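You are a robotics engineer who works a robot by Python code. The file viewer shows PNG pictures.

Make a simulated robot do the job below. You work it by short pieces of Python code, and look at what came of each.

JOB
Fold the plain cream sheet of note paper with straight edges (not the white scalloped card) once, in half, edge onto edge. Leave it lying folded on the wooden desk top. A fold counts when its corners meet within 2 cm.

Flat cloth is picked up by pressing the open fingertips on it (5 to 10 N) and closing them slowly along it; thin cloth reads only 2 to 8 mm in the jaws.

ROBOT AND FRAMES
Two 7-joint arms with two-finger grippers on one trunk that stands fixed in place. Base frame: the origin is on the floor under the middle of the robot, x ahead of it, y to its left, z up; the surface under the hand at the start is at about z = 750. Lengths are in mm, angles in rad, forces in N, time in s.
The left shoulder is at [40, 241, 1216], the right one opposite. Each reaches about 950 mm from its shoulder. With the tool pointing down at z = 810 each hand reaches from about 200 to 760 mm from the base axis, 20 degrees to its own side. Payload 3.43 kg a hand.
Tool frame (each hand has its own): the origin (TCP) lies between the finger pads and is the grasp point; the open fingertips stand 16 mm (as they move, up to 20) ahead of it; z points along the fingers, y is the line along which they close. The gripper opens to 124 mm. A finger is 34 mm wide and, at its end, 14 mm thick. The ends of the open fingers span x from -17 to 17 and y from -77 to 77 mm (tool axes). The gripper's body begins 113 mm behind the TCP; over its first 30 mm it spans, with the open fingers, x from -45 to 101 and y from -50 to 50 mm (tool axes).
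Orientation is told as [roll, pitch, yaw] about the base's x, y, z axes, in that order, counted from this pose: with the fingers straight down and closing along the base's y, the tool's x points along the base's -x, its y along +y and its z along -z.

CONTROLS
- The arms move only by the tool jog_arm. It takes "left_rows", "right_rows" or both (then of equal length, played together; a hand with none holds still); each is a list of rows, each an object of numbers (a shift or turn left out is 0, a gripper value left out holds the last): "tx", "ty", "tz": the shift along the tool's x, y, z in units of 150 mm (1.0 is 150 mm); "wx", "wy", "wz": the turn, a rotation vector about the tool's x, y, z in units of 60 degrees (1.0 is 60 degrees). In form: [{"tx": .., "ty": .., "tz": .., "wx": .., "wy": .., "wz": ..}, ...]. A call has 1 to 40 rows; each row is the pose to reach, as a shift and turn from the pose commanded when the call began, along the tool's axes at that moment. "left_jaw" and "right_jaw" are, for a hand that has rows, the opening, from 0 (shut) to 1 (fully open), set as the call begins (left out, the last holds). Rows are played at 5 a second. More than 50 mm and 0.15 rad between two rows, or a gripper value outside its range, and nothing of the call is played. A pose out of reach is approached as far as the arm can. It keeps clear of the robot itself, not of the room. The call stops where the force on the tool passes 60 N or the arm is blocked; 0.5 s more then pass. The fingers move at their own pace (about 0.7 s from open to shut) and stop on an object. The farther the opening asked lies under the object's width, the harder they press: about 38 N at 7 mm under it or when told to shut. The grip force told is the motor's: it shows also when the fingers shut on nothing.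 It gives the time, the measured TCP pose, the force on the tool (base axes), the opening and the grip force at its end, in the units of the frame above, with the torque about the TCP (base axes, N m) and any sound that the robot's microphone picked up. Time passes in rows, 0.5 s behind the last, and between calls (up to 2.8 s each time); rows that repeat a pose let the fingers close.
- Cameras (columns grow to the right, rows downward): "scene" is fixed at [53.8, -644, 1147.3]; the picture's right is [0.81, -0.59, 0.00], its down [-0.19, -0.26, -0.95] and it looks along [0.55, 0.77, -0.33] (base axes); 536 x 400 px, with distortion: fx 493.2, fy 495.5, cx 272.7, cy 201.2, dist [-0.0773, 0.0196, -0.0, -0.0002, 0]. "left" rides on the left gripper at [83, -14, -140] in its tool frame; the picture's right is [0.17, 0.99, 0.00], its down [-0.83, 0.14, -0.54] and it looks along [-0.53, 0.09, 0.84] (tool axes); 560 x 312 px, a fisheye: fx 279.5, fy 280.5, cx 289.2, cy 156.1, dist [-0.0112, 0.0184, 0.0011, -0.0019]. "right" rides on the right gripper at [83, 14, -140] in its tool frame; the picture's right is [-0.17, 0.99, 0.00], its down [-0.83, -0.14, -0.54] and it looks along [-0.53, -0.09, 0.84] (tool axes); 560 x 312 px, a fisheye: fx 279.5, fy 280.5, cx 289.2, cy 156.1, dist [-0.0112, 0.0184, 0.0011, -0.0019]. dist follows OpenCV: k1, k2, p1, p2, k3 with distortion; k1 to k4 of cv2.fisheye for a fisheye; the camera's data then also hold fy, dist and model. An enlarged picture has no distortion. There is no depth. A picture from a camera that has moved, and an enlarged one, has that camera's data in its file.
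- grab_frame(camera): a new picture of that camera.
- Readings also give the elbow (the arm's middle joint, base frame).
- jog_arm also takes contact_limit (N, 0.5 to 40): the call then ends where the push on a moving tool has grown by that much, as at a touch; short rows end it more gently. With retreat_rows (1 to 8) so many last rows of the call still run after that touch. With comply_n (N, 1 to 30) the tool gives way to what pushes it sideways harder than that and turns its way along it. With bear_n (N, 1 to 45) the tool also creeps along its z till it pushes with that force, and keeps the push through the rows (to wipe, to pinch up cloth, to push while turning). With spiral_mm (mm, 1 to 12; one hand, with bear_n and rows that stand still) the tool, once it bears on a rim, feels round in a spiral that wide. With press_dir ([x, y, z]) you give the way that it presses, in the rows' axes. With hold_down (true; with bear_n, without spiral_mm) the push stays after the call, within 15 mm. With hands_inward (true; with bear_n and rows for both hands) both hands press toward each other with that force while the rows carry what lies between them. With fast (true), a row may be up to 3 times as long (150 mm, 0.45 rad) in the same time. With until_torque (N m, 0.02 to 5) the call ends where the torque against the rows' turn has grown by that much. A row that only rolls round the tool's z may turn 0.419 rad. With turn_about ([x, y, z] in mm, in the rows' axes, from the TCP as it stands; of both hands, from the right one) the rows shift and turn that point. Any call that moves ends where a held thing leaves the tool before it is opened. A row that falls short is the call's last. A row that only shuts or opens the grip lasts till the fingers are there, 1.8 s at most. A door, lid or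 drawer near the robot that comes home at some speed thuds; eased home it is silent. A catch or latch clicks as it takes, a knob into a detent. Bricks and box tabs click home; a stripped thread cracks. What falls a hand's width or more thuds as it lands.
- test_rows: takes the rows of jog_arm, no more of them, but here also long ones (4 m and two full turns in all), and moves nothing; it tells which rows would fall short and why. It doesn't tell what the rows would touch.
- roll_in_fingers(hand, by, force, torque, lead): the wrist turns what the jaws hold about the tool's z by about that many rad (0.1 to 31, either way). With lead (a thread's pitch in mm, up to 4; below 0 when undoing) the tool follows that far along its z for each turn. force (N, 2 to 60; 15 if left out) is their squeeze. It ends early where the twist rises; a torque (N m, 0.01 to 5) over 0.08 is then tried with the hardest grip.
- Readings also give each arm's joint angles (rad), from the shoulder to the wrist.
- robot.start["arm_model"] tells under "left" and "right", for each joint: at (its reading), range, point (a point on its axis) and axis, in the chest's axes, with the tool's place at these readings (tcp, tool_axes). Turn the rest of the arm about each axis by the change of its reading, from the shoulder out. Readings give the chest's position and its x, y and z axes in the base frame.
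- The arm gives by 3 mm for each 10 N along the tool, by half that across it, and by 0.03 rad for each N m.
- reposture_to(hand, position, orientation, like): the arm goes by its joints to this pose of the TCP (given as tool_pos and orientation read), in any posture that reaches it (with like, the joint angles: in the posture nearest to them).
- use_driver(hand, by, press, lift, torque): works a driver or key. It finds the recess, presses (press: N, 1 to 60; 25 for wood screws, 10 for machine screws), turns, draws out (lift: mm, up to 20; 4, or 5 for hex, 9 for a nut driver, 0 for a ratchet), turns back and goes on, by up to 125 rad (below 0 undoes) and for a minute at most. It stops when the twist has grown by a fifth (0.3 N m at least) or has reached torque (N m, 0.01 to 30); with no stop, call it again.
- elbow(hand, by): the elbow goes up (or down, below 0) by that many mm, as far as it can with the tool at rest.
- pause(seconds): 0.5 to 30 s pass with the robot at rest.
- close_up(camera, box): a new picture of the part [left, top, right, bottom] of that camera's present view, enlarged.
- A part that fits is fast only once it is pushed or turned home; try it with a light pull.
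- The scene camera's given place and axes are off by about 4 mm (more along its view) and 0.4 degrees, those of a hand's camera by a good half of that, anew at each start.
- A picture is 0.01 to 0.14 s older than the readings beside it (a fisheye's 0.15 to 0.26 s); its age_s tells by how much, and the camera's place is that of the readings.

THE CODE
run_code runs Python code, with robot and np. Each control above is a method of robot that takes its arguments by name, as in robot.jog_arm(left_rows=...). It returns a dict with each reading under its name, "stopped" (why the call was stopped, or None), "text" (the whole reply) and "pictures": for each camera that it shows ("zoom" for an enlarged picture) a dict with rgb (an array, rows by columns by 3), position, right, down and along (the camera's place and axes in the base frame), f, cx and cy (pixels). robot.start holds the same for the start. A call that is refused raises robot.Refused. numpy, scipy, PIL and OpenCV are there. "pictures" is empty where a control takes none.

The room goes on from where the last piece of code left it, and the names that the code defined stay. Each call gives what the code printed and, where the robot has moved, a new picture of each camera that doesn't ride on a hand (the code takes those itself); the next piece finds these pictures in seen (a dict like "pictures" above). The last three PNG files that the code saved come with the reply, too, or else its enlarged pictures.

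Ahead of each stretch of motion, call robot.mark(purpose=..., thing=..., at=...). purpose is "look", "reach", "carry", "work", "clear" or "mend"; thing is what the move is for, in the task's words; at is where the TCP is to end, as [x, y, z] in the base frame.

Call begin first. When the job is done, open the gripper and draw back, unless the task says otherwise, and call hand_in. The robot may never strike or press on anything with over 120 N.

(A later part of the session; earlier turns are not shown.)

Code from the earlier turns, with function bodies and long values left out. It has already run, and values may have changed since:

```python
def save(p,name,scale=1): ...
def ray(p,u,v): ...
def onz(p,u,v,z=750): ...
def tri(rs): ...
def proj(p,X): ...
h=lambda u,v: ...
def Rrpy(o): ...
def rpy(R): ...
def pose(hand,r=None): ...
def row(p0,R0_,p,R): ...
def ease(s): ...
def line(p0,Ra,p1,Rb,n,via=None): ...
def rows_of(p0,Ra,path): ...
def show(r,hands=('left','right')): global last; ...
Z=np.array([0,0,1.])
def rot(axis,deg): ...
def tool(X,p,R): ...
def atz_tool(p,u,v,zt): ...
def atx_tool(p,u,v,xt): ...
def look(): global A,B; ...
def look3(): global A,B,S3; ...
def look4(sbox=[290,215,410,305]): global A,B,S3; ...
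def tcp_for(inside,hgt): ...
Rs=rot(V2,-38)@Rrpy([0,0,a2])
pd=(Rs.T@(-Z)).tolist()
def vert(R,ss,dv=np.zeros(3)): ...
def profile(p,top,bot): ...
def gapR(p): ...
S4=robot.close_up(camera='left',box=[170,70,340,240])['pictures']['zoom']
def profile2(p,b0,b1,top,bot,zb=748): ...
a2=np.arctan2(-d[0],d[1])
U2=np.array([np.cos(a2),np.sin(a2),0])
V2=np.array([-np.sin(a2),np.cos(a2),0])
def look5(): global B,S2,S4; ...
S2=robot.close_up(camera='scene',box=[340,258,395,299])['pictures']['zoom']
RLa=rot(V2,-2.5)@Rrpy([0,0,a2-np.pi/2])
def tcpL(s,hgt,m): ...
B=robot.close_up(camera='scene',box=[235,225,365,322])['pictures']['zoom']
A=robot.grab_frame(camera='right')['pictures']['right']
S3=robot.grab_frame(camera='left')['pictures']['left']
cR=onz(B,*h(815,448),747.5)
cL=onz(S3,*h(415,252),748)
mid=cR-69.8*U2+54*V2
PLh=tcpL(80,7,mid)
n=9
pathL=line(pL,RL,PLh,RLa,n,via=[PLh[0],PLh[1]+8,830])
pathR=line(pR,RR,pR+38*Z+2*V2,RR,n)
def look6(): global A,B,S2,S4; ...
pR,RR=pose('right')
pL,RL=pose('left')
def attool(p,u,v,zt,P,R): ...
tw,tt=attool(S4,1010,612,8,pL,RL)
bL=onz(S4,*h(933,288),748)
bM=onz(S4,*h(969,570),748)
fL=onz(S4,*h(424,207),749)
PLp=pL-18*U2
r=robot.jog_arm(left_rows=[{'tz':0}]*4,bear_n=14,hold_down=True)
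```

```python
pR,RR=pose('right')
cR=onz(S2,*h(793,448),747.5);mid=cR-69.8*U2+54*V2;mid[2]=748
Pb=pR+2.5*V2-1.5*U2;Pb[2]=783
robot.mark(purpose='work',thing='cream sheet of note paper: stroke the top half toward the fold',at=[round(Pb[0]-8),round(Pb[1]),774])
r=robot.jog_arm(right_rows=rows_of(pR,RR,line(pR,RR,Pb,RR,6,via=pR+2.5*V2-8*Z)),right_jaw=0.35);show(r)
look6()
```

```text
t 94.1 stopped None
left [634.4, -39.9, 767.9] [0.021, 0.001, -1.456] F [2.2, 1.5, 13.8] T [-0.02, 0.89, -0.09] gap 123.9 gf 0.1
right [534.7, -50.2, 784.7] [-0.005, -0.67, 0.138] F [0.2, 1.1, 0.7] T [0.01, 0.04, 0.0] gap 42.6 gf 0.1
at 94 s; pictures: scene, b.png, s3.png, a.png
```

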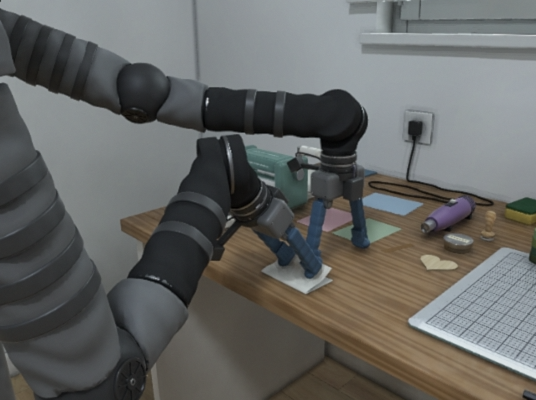

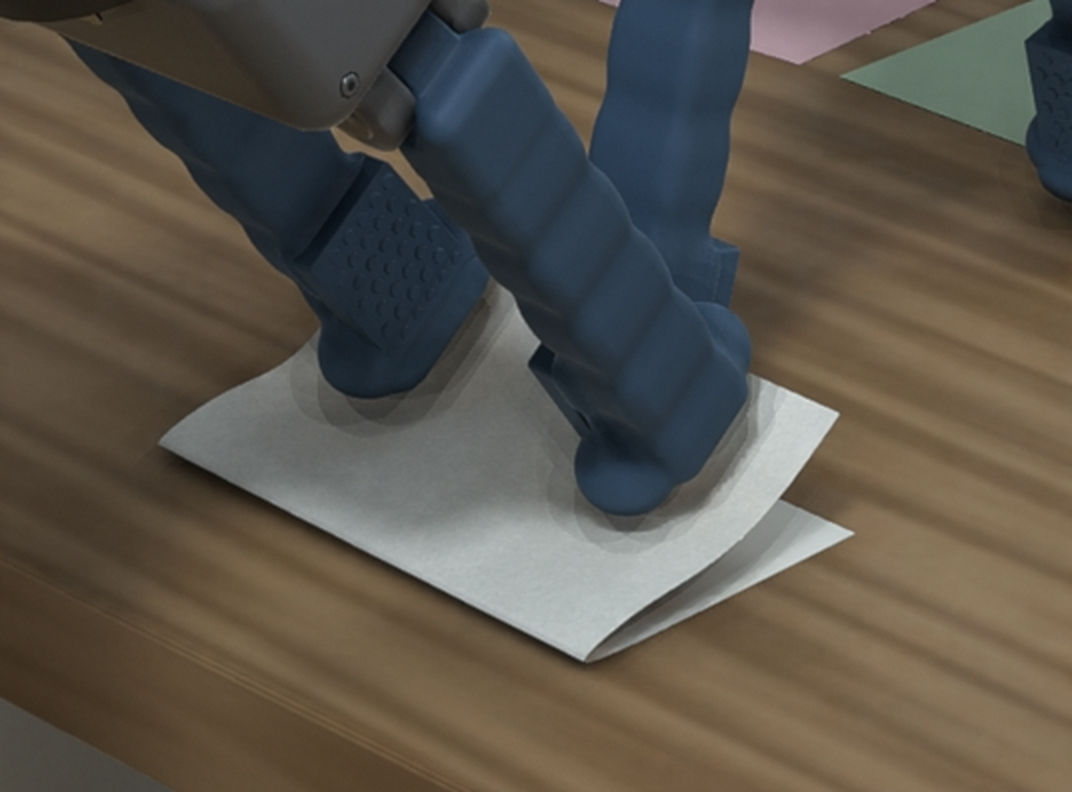

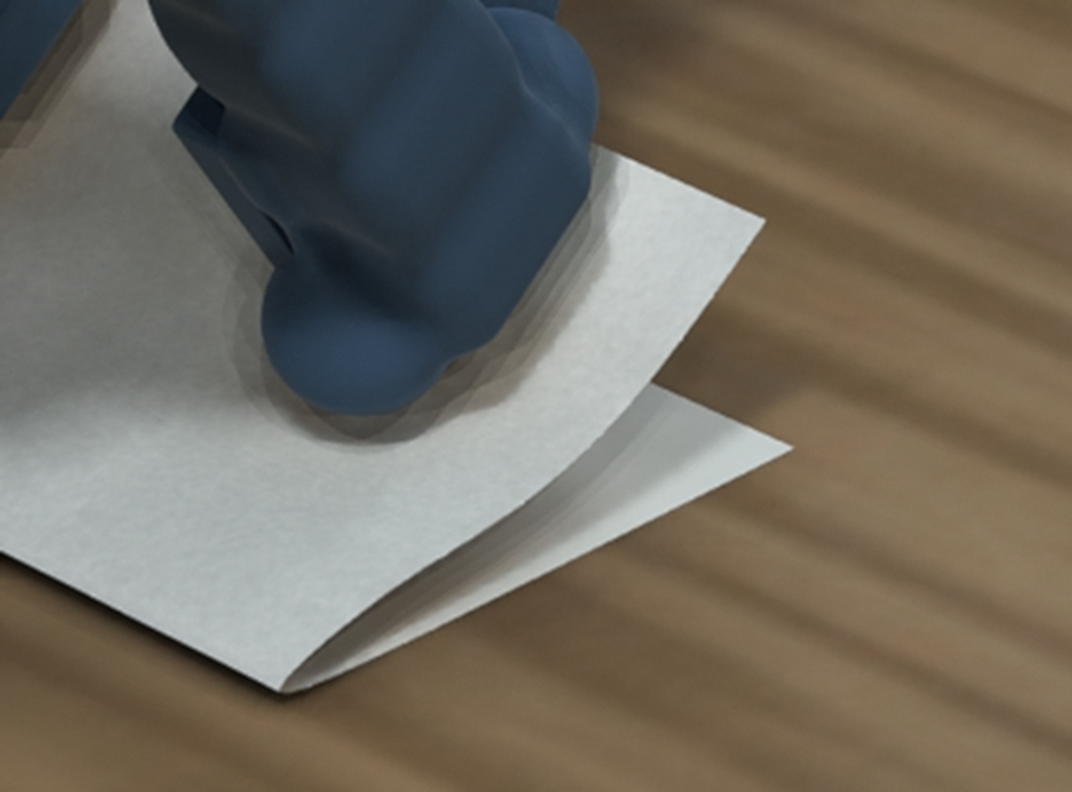

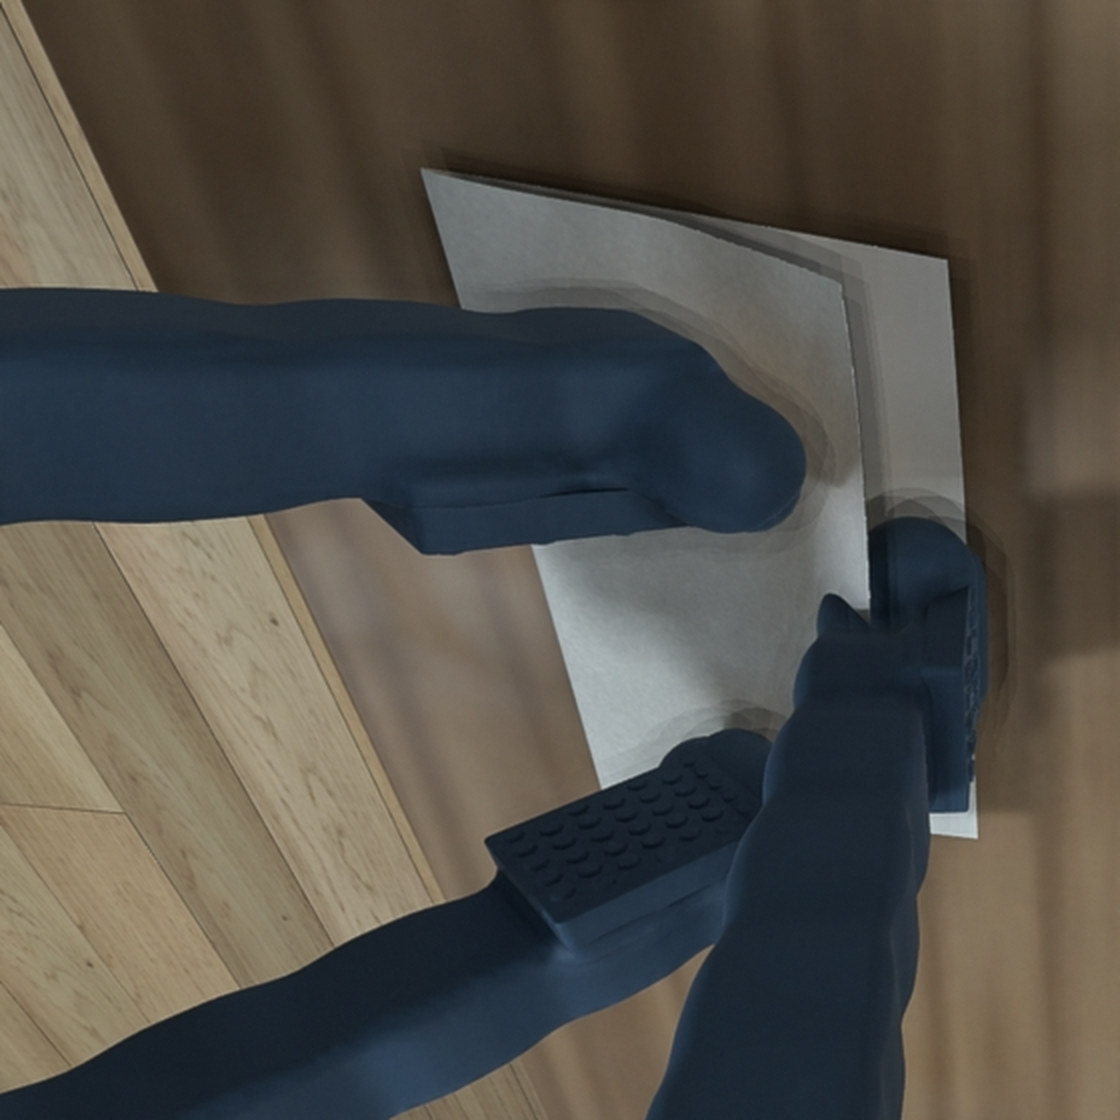

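```python
r=robot.jog_arm(right_rows=vert(Rs,(-3,-6.5,-9),-1.5*U2));show(r,['right'])
r=robot.jog_arm(right_rows=vert(Rs,(0,0,0,0,0,0),-7*U2),bear_n=5,press_dir=pd);show(r)
look6()
```

```text
t 95.0 stopped None
right [532.6, -51.2, 774.6] [-0.005, -0.67, 0.138] F [-0.6, 0.1, -0.2] T [0.01, -0.01, -0.03] gap 42.6 gf 0.0
t 96.7 stopped None
left [634.1, -40.0, 767.9] [0.021, 0.001, -1.456] F [1.6, 0.8, 13.8] T [-0.07, 0.88, -0.1] gap 123.9 gf 0.1
right [525.0, -51.0, 774.6] [-0.001, -0.672, 0.134] F [1.8, -0.6, 5.0] T [0.1, -0.05, 0.0] gap 42.6 gf 0.0
at 97 s; pictures: scene, b.png, s3.png, a.png
```

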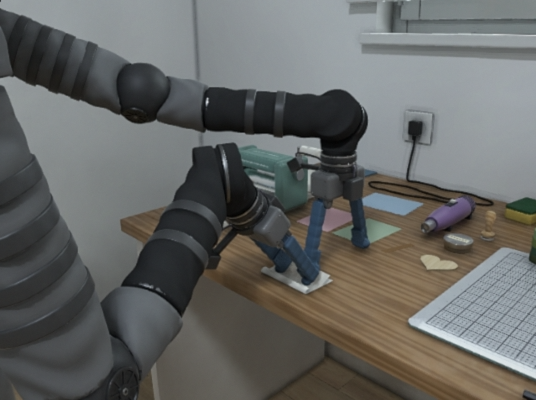

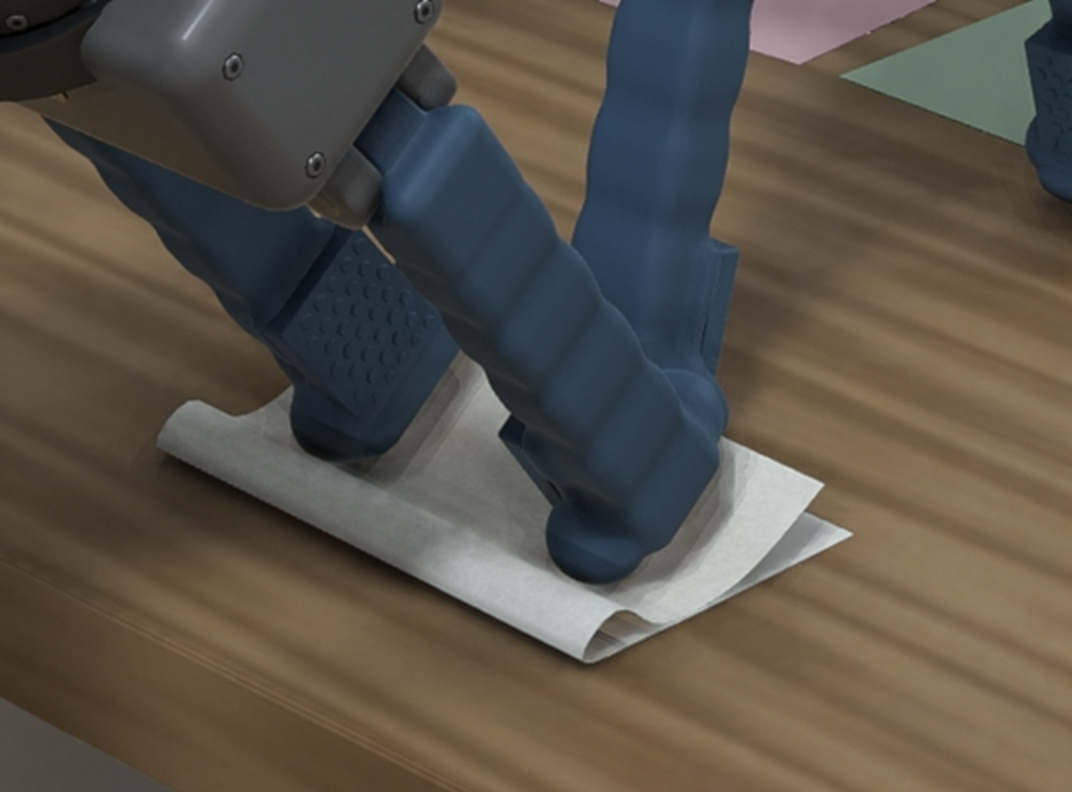

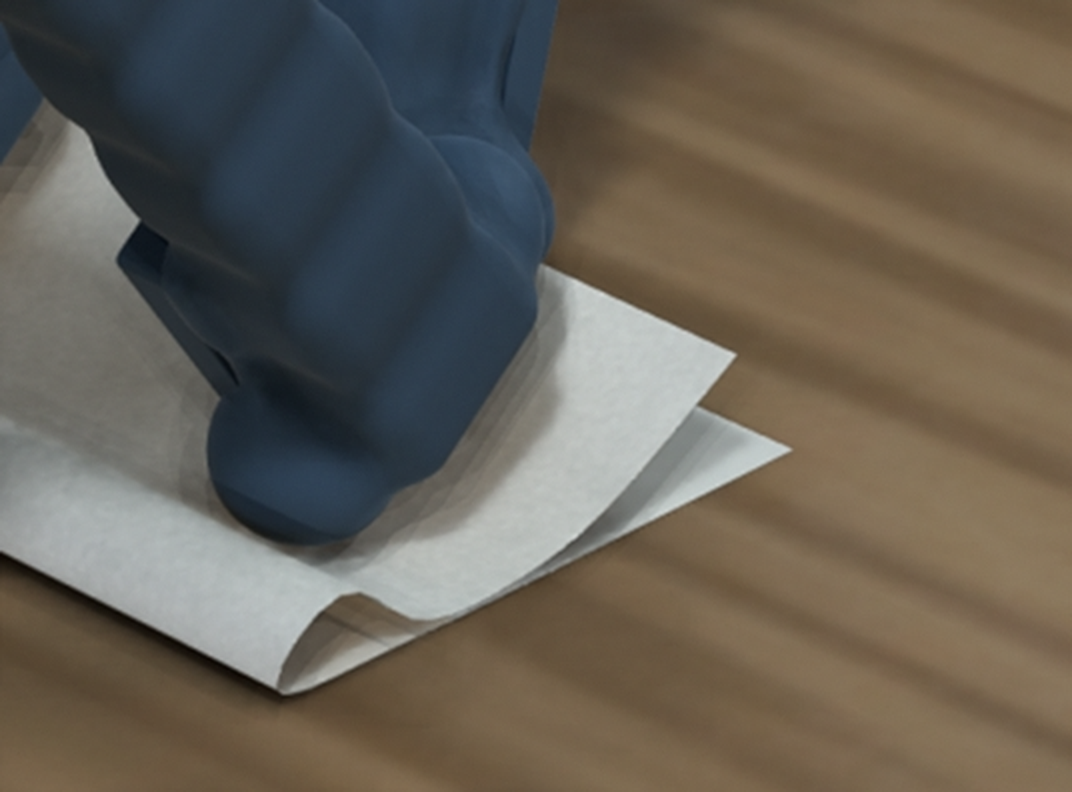

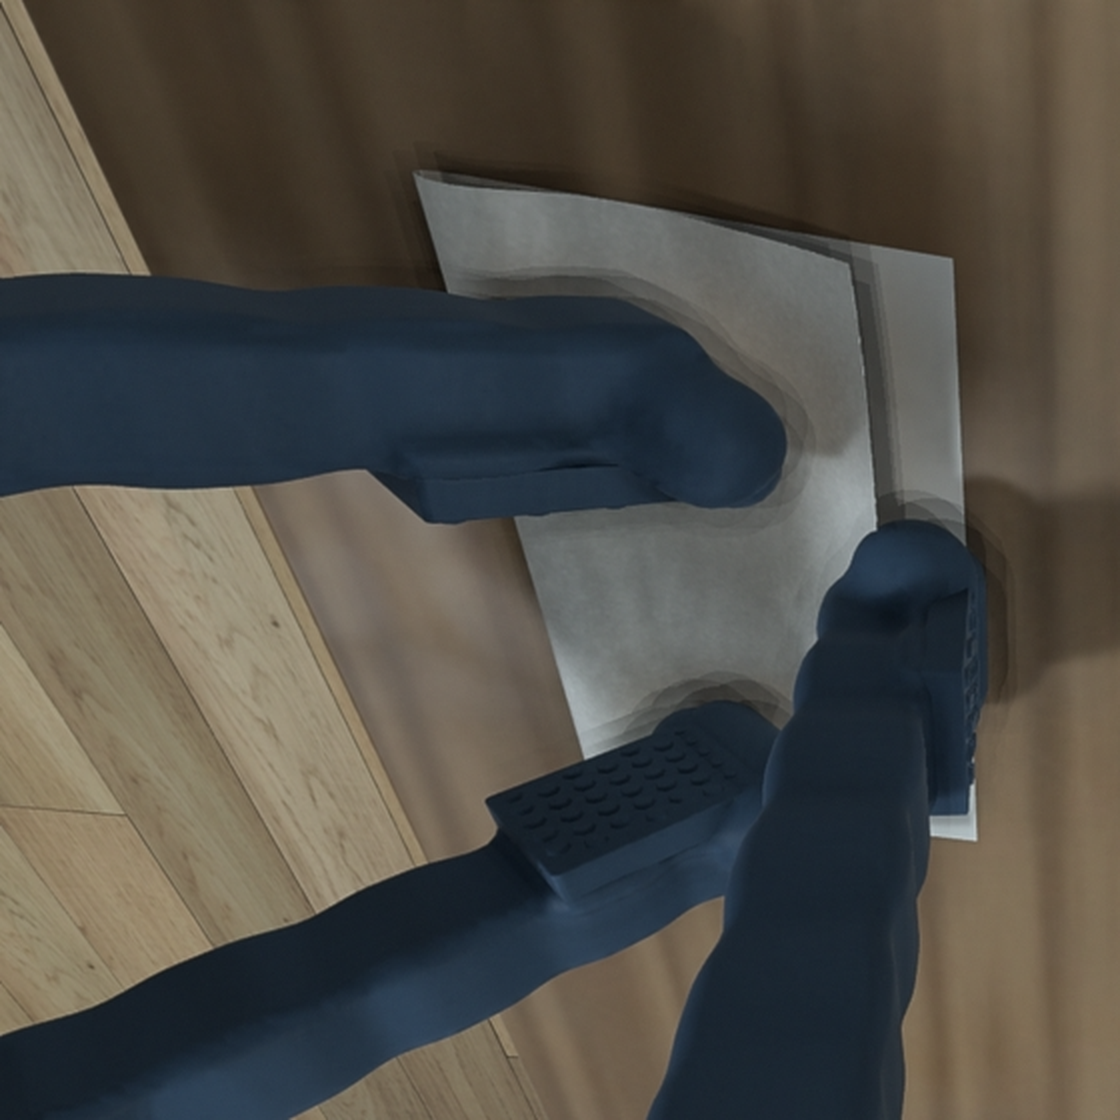

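```python
profile(S2,[(278,686),(281,670),(292,648),(315,616),(336,597),(358,593),(385,606),(412,619),(445,618),(500,595),(560,551),(620,495),(680,424),(737,354)],[(278,688),(286,695),(360,663),(520,586),(792,450)])
S9=robot.close_up(camera='scene',box=[299,280,323,298])['pictures']['zoom'];save(S9,'s3.png',2)
S5=robot.close_up(camera='right',box=[180,50,410,170])['pictures']['zoom'];save(S5,'a.png',2)
```

```text
top [[-68.7, 1.7], [-68.3, 3.2], [-67.0, 4.8], [-64.2, 6.9], [-61.5, 7.8], [-58.7, 7.1], [-55.1, 4.5], [-51.5, 1.8], [-47.1, 0.3], [-39.9, -0.1], [-32.0, 1.4], [-24.0, 4.1], [-16.1, 8.5], [-8.4, 12.9]] slopes [ 77.  51.  36.  19. -13. -36. -36. -20.  -3.  11.  19.  29.  30.]
bot [[-68.7, 1.5], [-67.6, 0.4], [-58.2, -0.0], [-37.2, -0.2], [-0.0, 0.0]] slopes [-46.  -3.  -1.   0.]
at 97 s; pictures: s3.png, a.png
```

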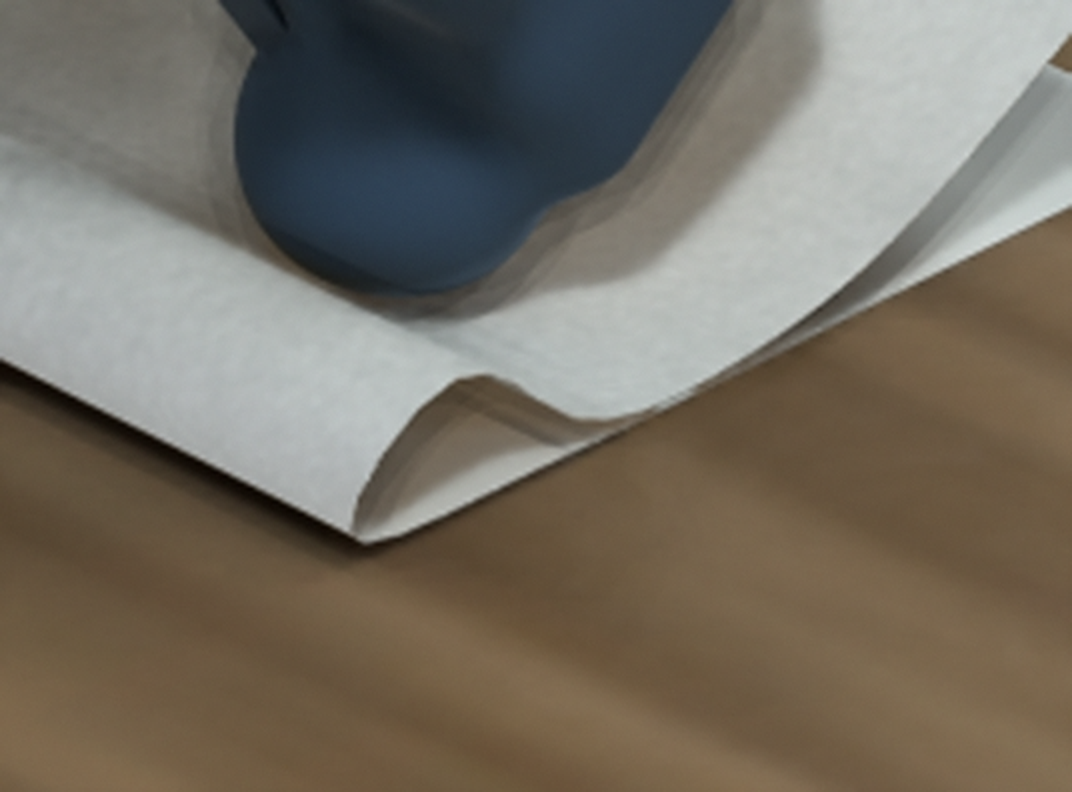

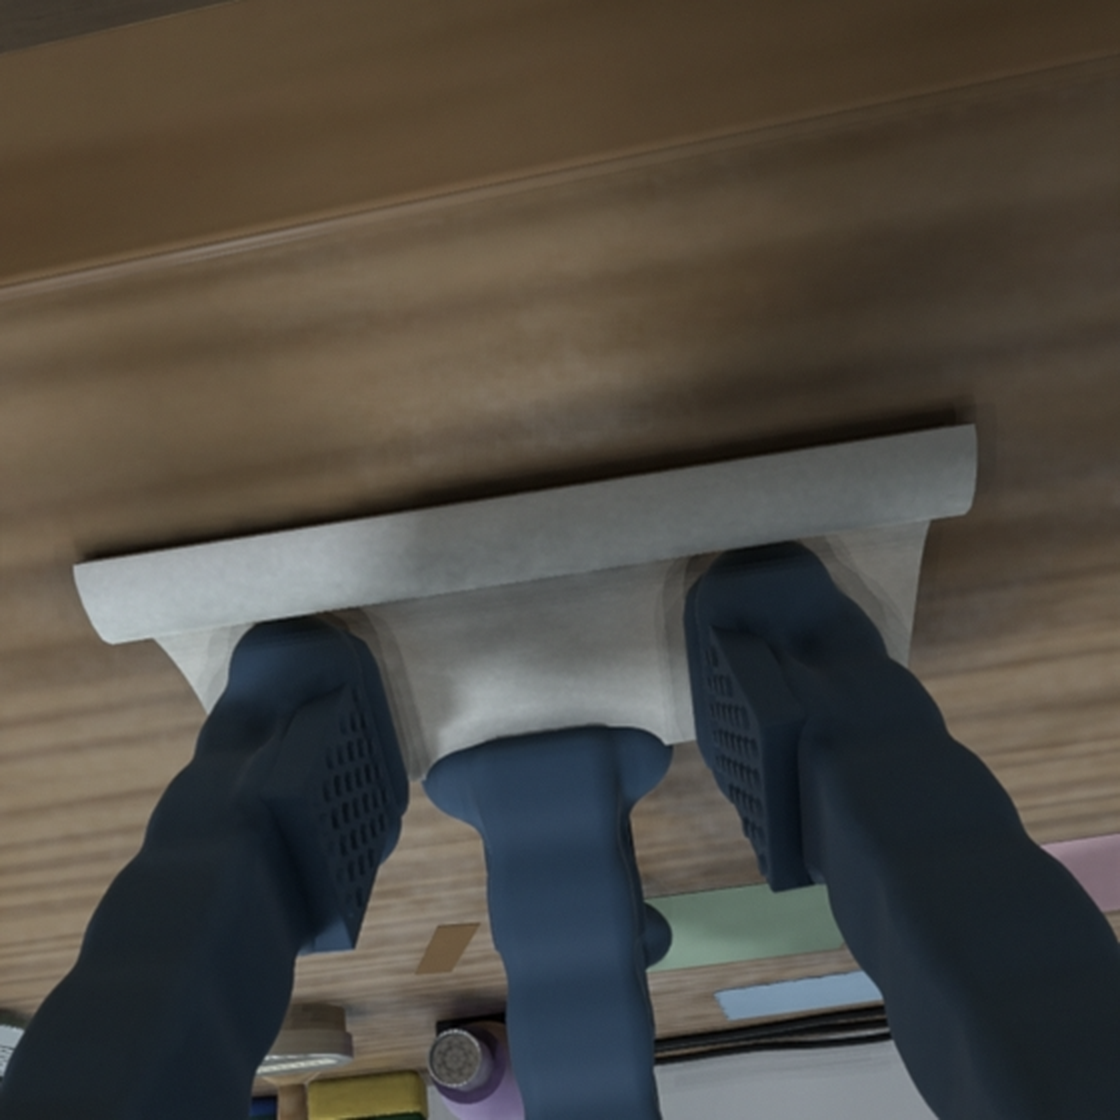

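```python
robot.mark(purpose='clear',thing='cream sheet of note paper',at=[530,-51,803])
r=robot.jog_arm(right_rows=vert(Rs,(3,8,15,23,29,32),6*U2));show(r)
look6()
```

```text
t 98.6 stopped None
left [634.2, -40.0, 767.9] [0.021, 0.001, -1.456] F [2.5, 1.8, 13.6] T [-0.04, 0.85, -0.1] gap 123.9 gf 0.0
right [529.2, -50.2, 804.6] [-0.005, -0.671, 0.139] F [0.3, 0.6, -0.6] T [-0.03, 0.0, 0.01] gap 42.6 gf 0.0
at 99 s; pictures: scene, b.png, s3.png, a.png
```

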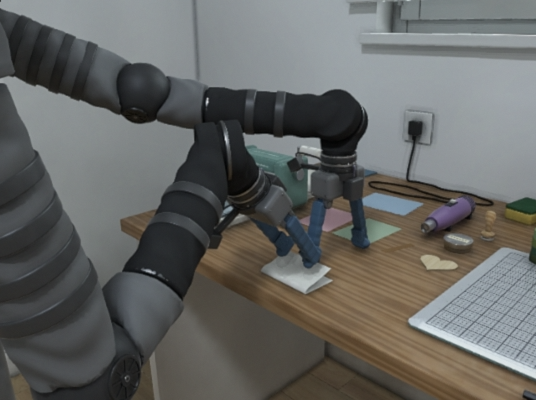

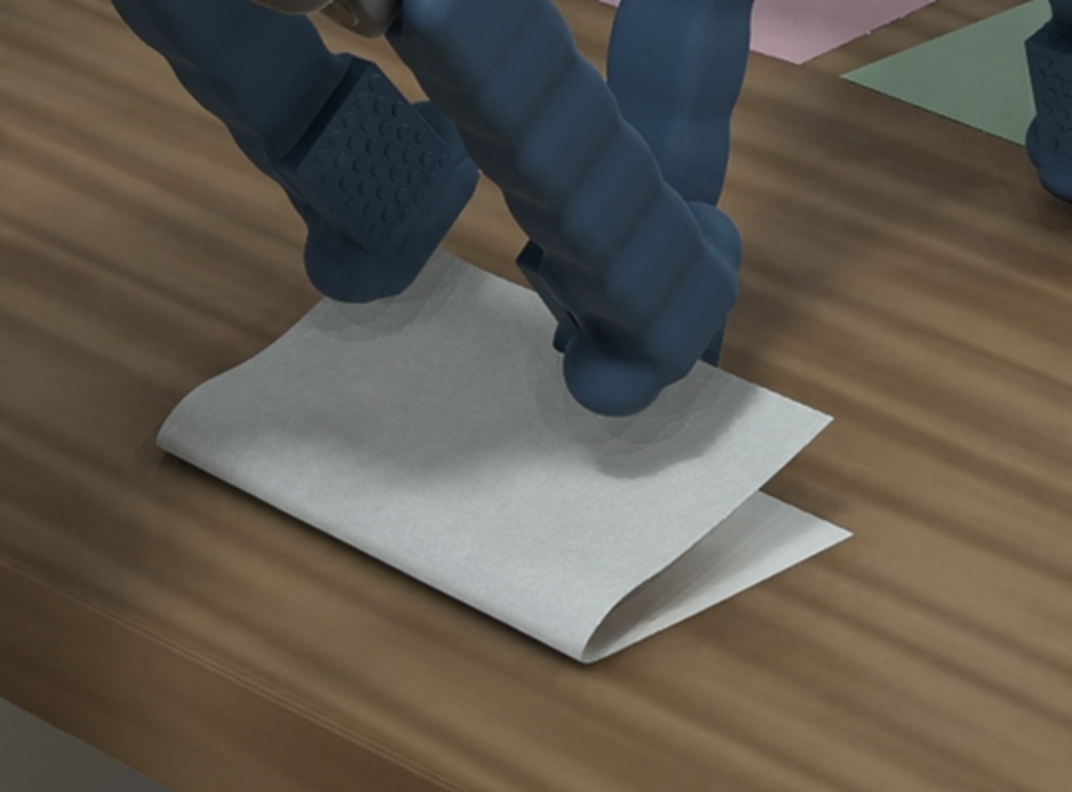

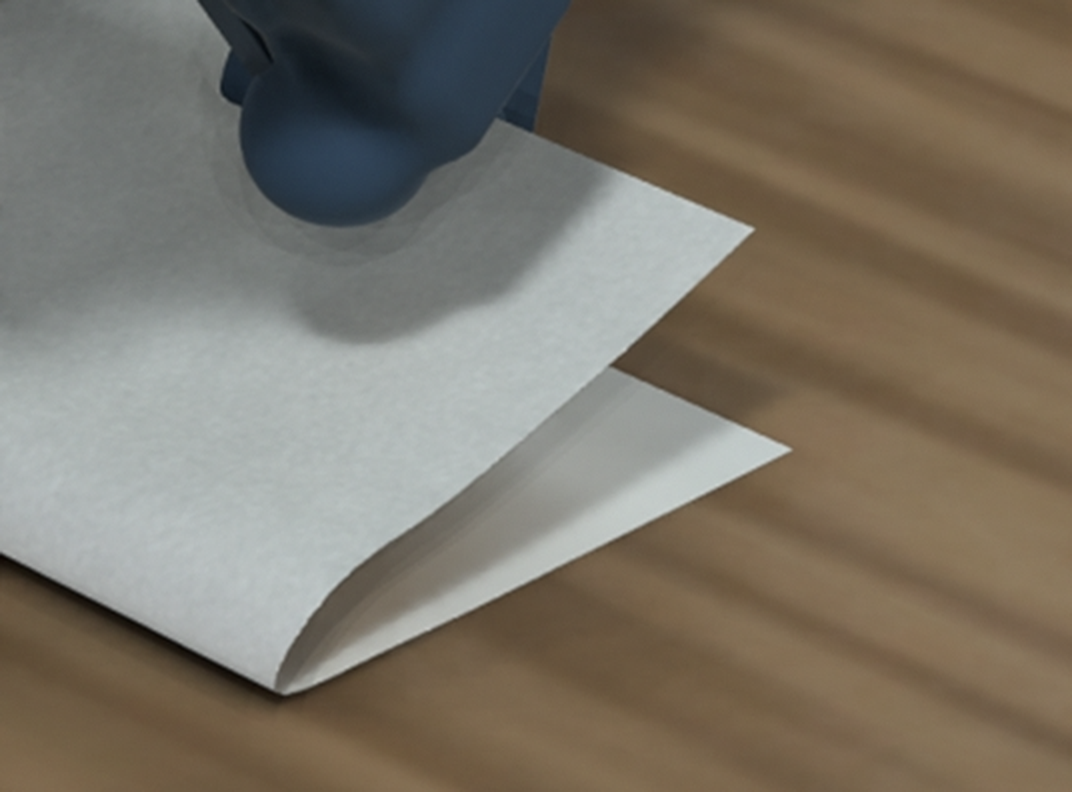

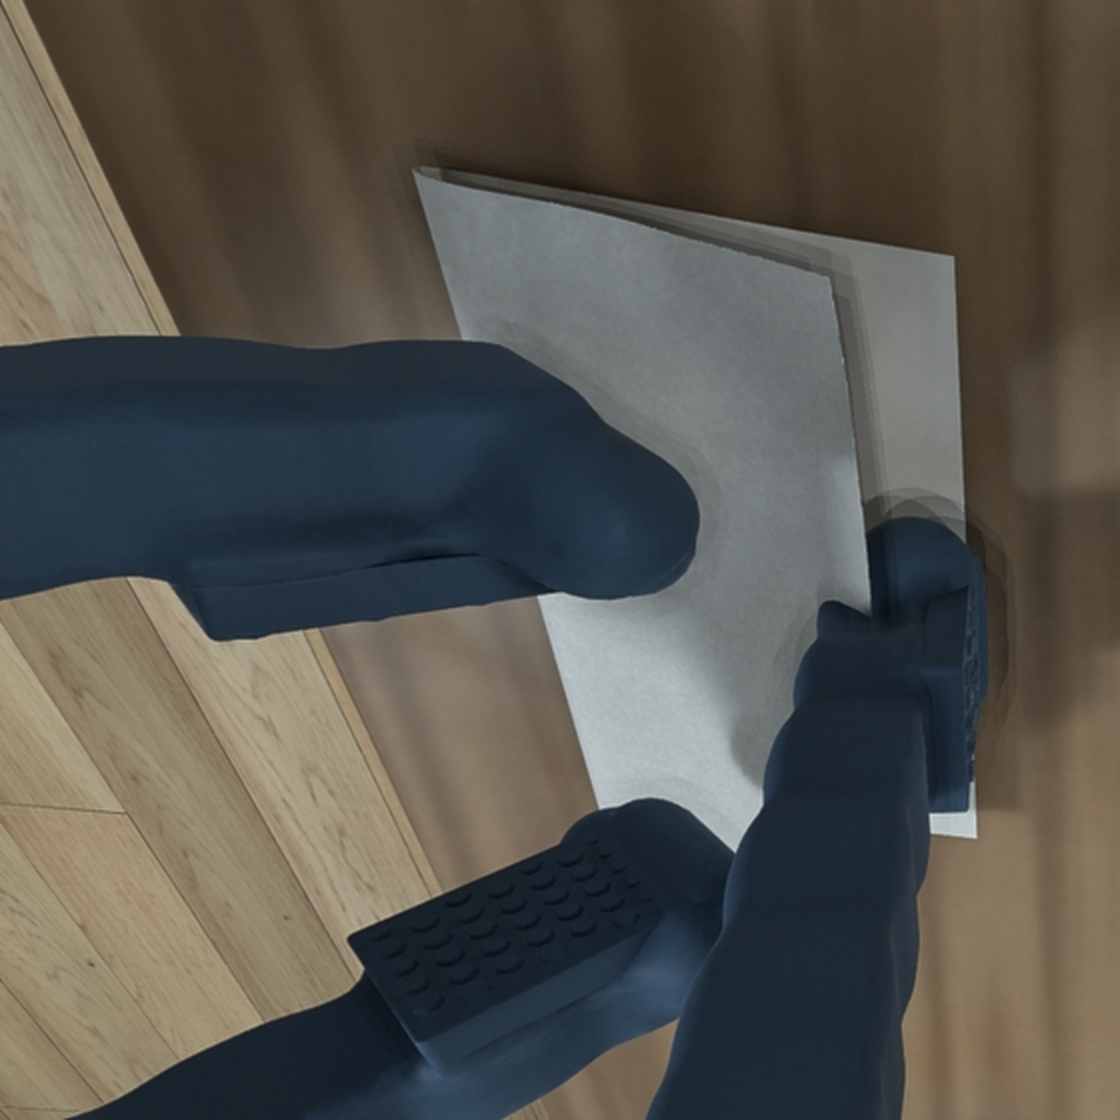

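```python
profile(S2,[(275,686),(279,666),(295,636),(322,598),(352,570),(400,537),(450,500),(500,459),(560,408),(612,366),(680,300),(754,229)],[(275,688),(285,695),(360,663),(520,585),(792,450)])
```

```text
top [[-69.1, 1.9], [-68.6, 3.7], [-66.7, 5.9], [-63.3, 8.4], [-59.5, 9.8], [-53.4, 10.7], [-47.0, 12.1], [-40.5, 13.8], [-32.6, 16.1], [-25.8, 17.8], [-16.7, 21.3], [-6.8, 25.1]] slopes [76. 49. 37. 20.  9. 12. 15. 16. 14. 21. 21.]
bot [[-69.1, 1.7], [-67.7, 0.5], [-58.2, -0.0], [-37.2, -0.1], [-0.0, 0.0]] slopes [-43.  -3.  -0.   0.]
at 99 s; pictures: none, as the robot has not moved
```

```python
pL,RL=pose('left')
robot.mark(purpose='clear',thing='cream sheet of note paper',at=[651,-36,785])
def rel(R,pts): 
    return [dict(zip(('tx','ty','tz'),(R.T@np.array(p)/150).tolist())) for p in pts]
r=robot.jog_arm(left_rows=rel(RL,[5*Z,10*Z+1*U2,13*Z+6*U2,15*Z+12*U2,19*Z+17*U2,24*Z+19*U2]));show(r)
look6()
```

```text
t 100.3 stopped None
left [651.3, -37.9, 784.8] [0.043, 0.0, -1.453] F [-0.2, -0.3, 0.9] T [0.01, 0.0, 0.01] gap 123.9 gf 0.1
right [529.6, -50.4, 804.3] [-0.005, -0.671, 0.139] F [0.0, 0.1, 0.5] T [0.03, -0.02, 0.0] gap 42.6 gf 0.1
at 100 s; pictures: scene, b.png, s3.png, a.png
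```

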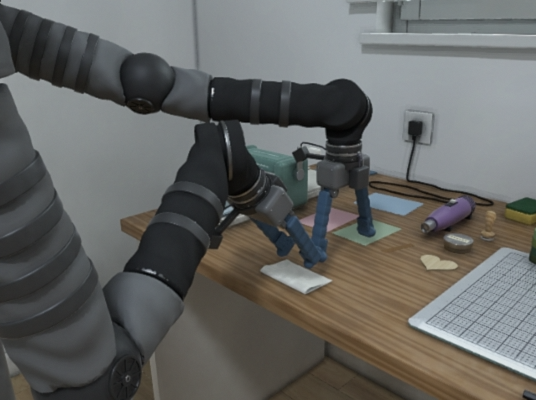

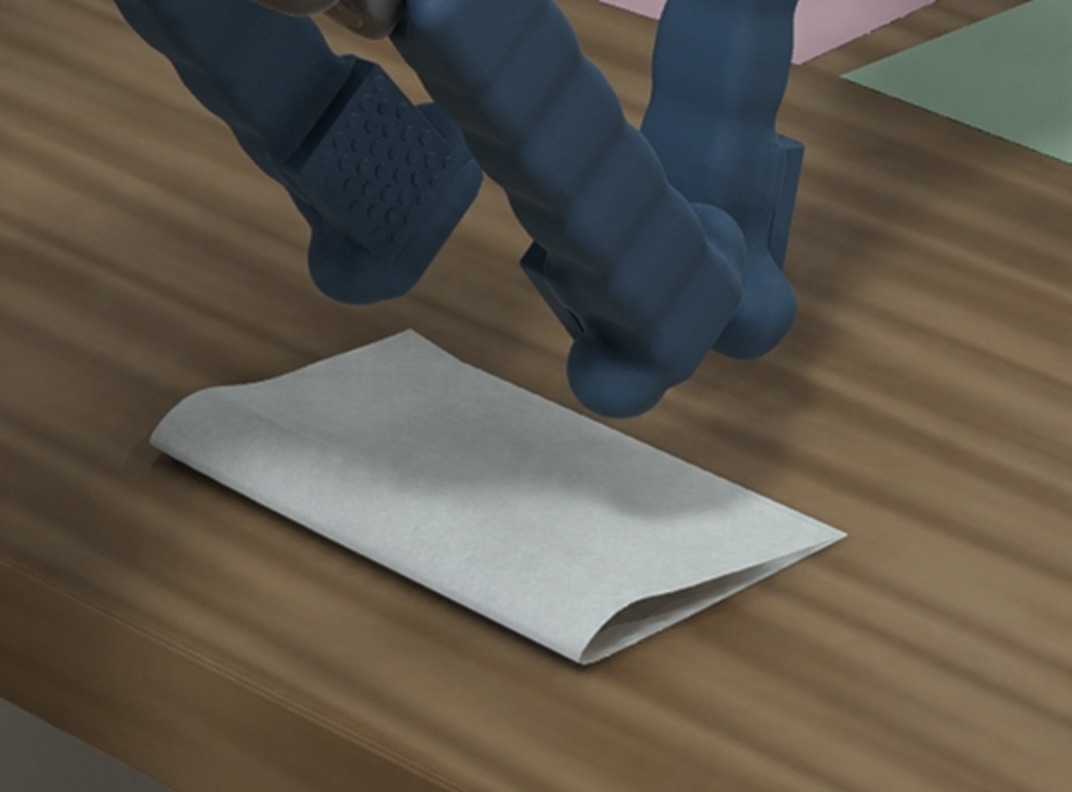

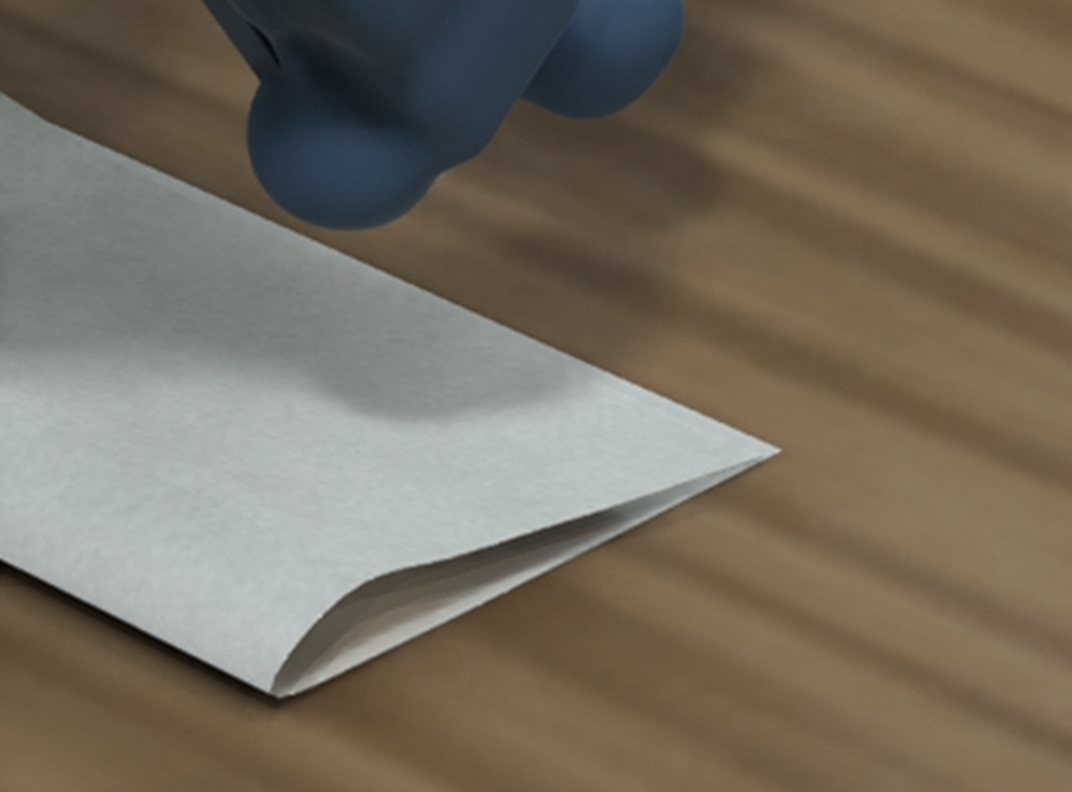

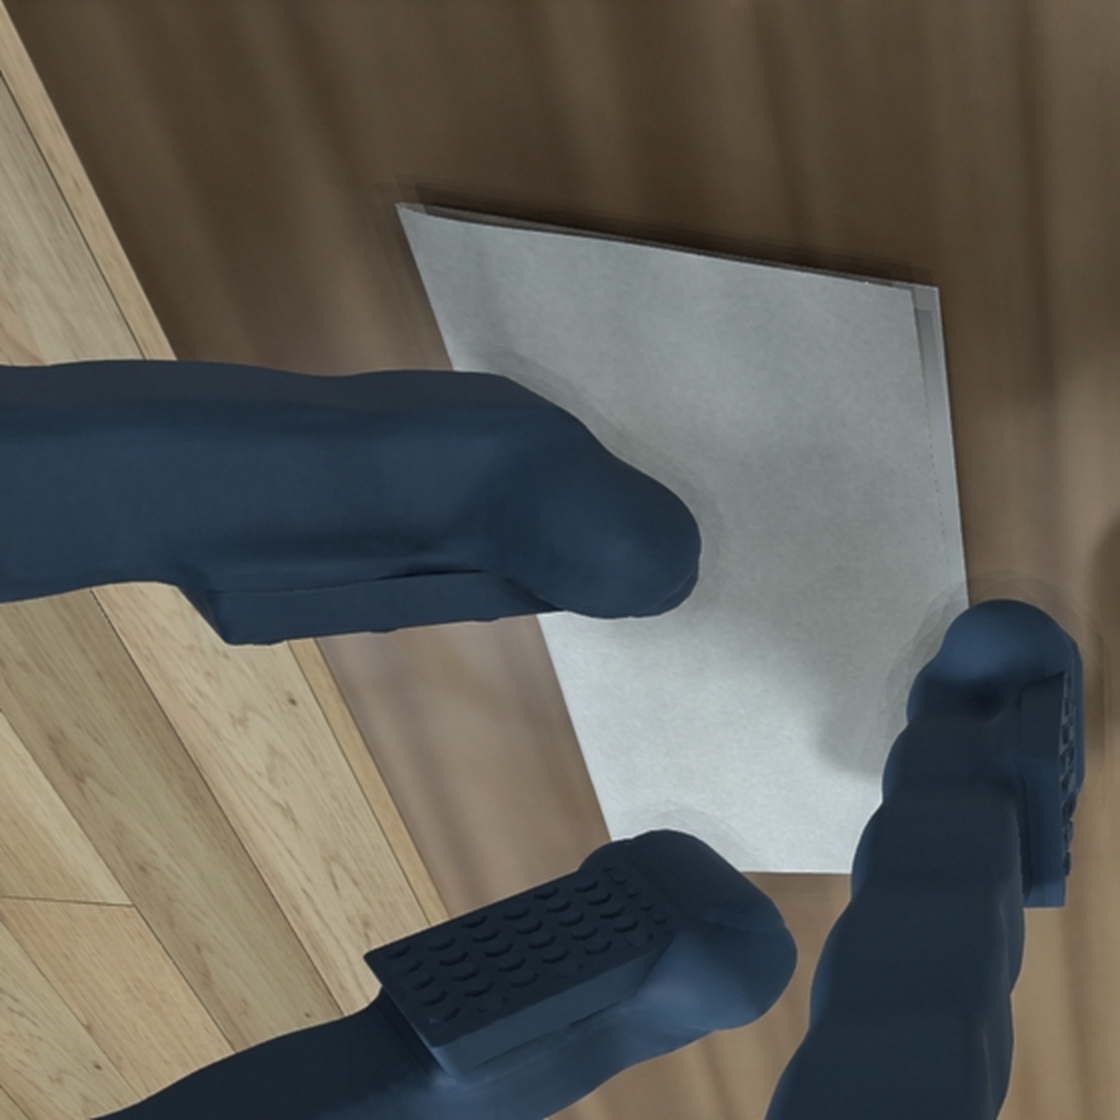

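```python
pR,RR=pose('right');pL,RL=pose('left')
PRe=np.array([490.,-215,930]);RRe=rot(V2,-12)@Rrpy([0,0,a2])
PLe=np.array([590.,110,935])
n=10
pathR=line(pR,RR,PRe,RRe,n,via=pR+[-15,-25,80]);pathL=line(pL,RL,PLe,RL,n,via=pL+[0,25,95])
t=robot.test_rows(right_rows=rows_of(pR,RR,pathR),left_rows=rows_of(pL,RL,pathL))['text'];print(t)
if 'every row' in t:
    robot.mark(purpose='clear',thing='cream sheet of note paper',at=PRe.tolist())
    r=robot.jog_arm(right_rows=rows_of(pR,RR,pathR),left_rows=rows_of(pL,RL,pathL),right_jaw=1.0);show(r)
    def zoomon(cam):
        Lf=robot.grab_frame(camera=cam)['pictures'][cam]
        q=np.array([proj(Lf,mid+a*U2+b*V2+c*Z) for a in (-10,82) for b in (-64,64) for c in (0,15)])
        bx=[max(0,q[:,0].min()),max(0,q[:,1].min()),min(559,q[:,0].max()),min(311,q[:,1].max())]
        return robot.close_up(camera=cam,box=[int(x) for x in bx])['pictures']['zoom']
    B=robot.close_up(camera='scene',box=[250,243,340,310])['pictures']['zoom'];save(B,'b.png',2)
    A=zoomon('right');save(A,'a.png',2)
    S4=zoomon('left');save(S4,'s3.png',2)
```

```text
every row is in reach
t 103.9 stopped None
left [588.9, 111.1, 934.6] [0.044, -0.001, -1.451] F [0.3, -0.1, 0.3] T [0.04, 0.01, -0.02] gap 123.9 gf 0.2
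right [490.3, -215.3, 929.4] [0.002, -0.21, 0.119] F [0.1, -0.4, 0.1] T [0.03, 0.01, 0.01] gap 124.0 gf 0.0
at 104 s; pictures: scene, b.png, a.png, s3.png
```

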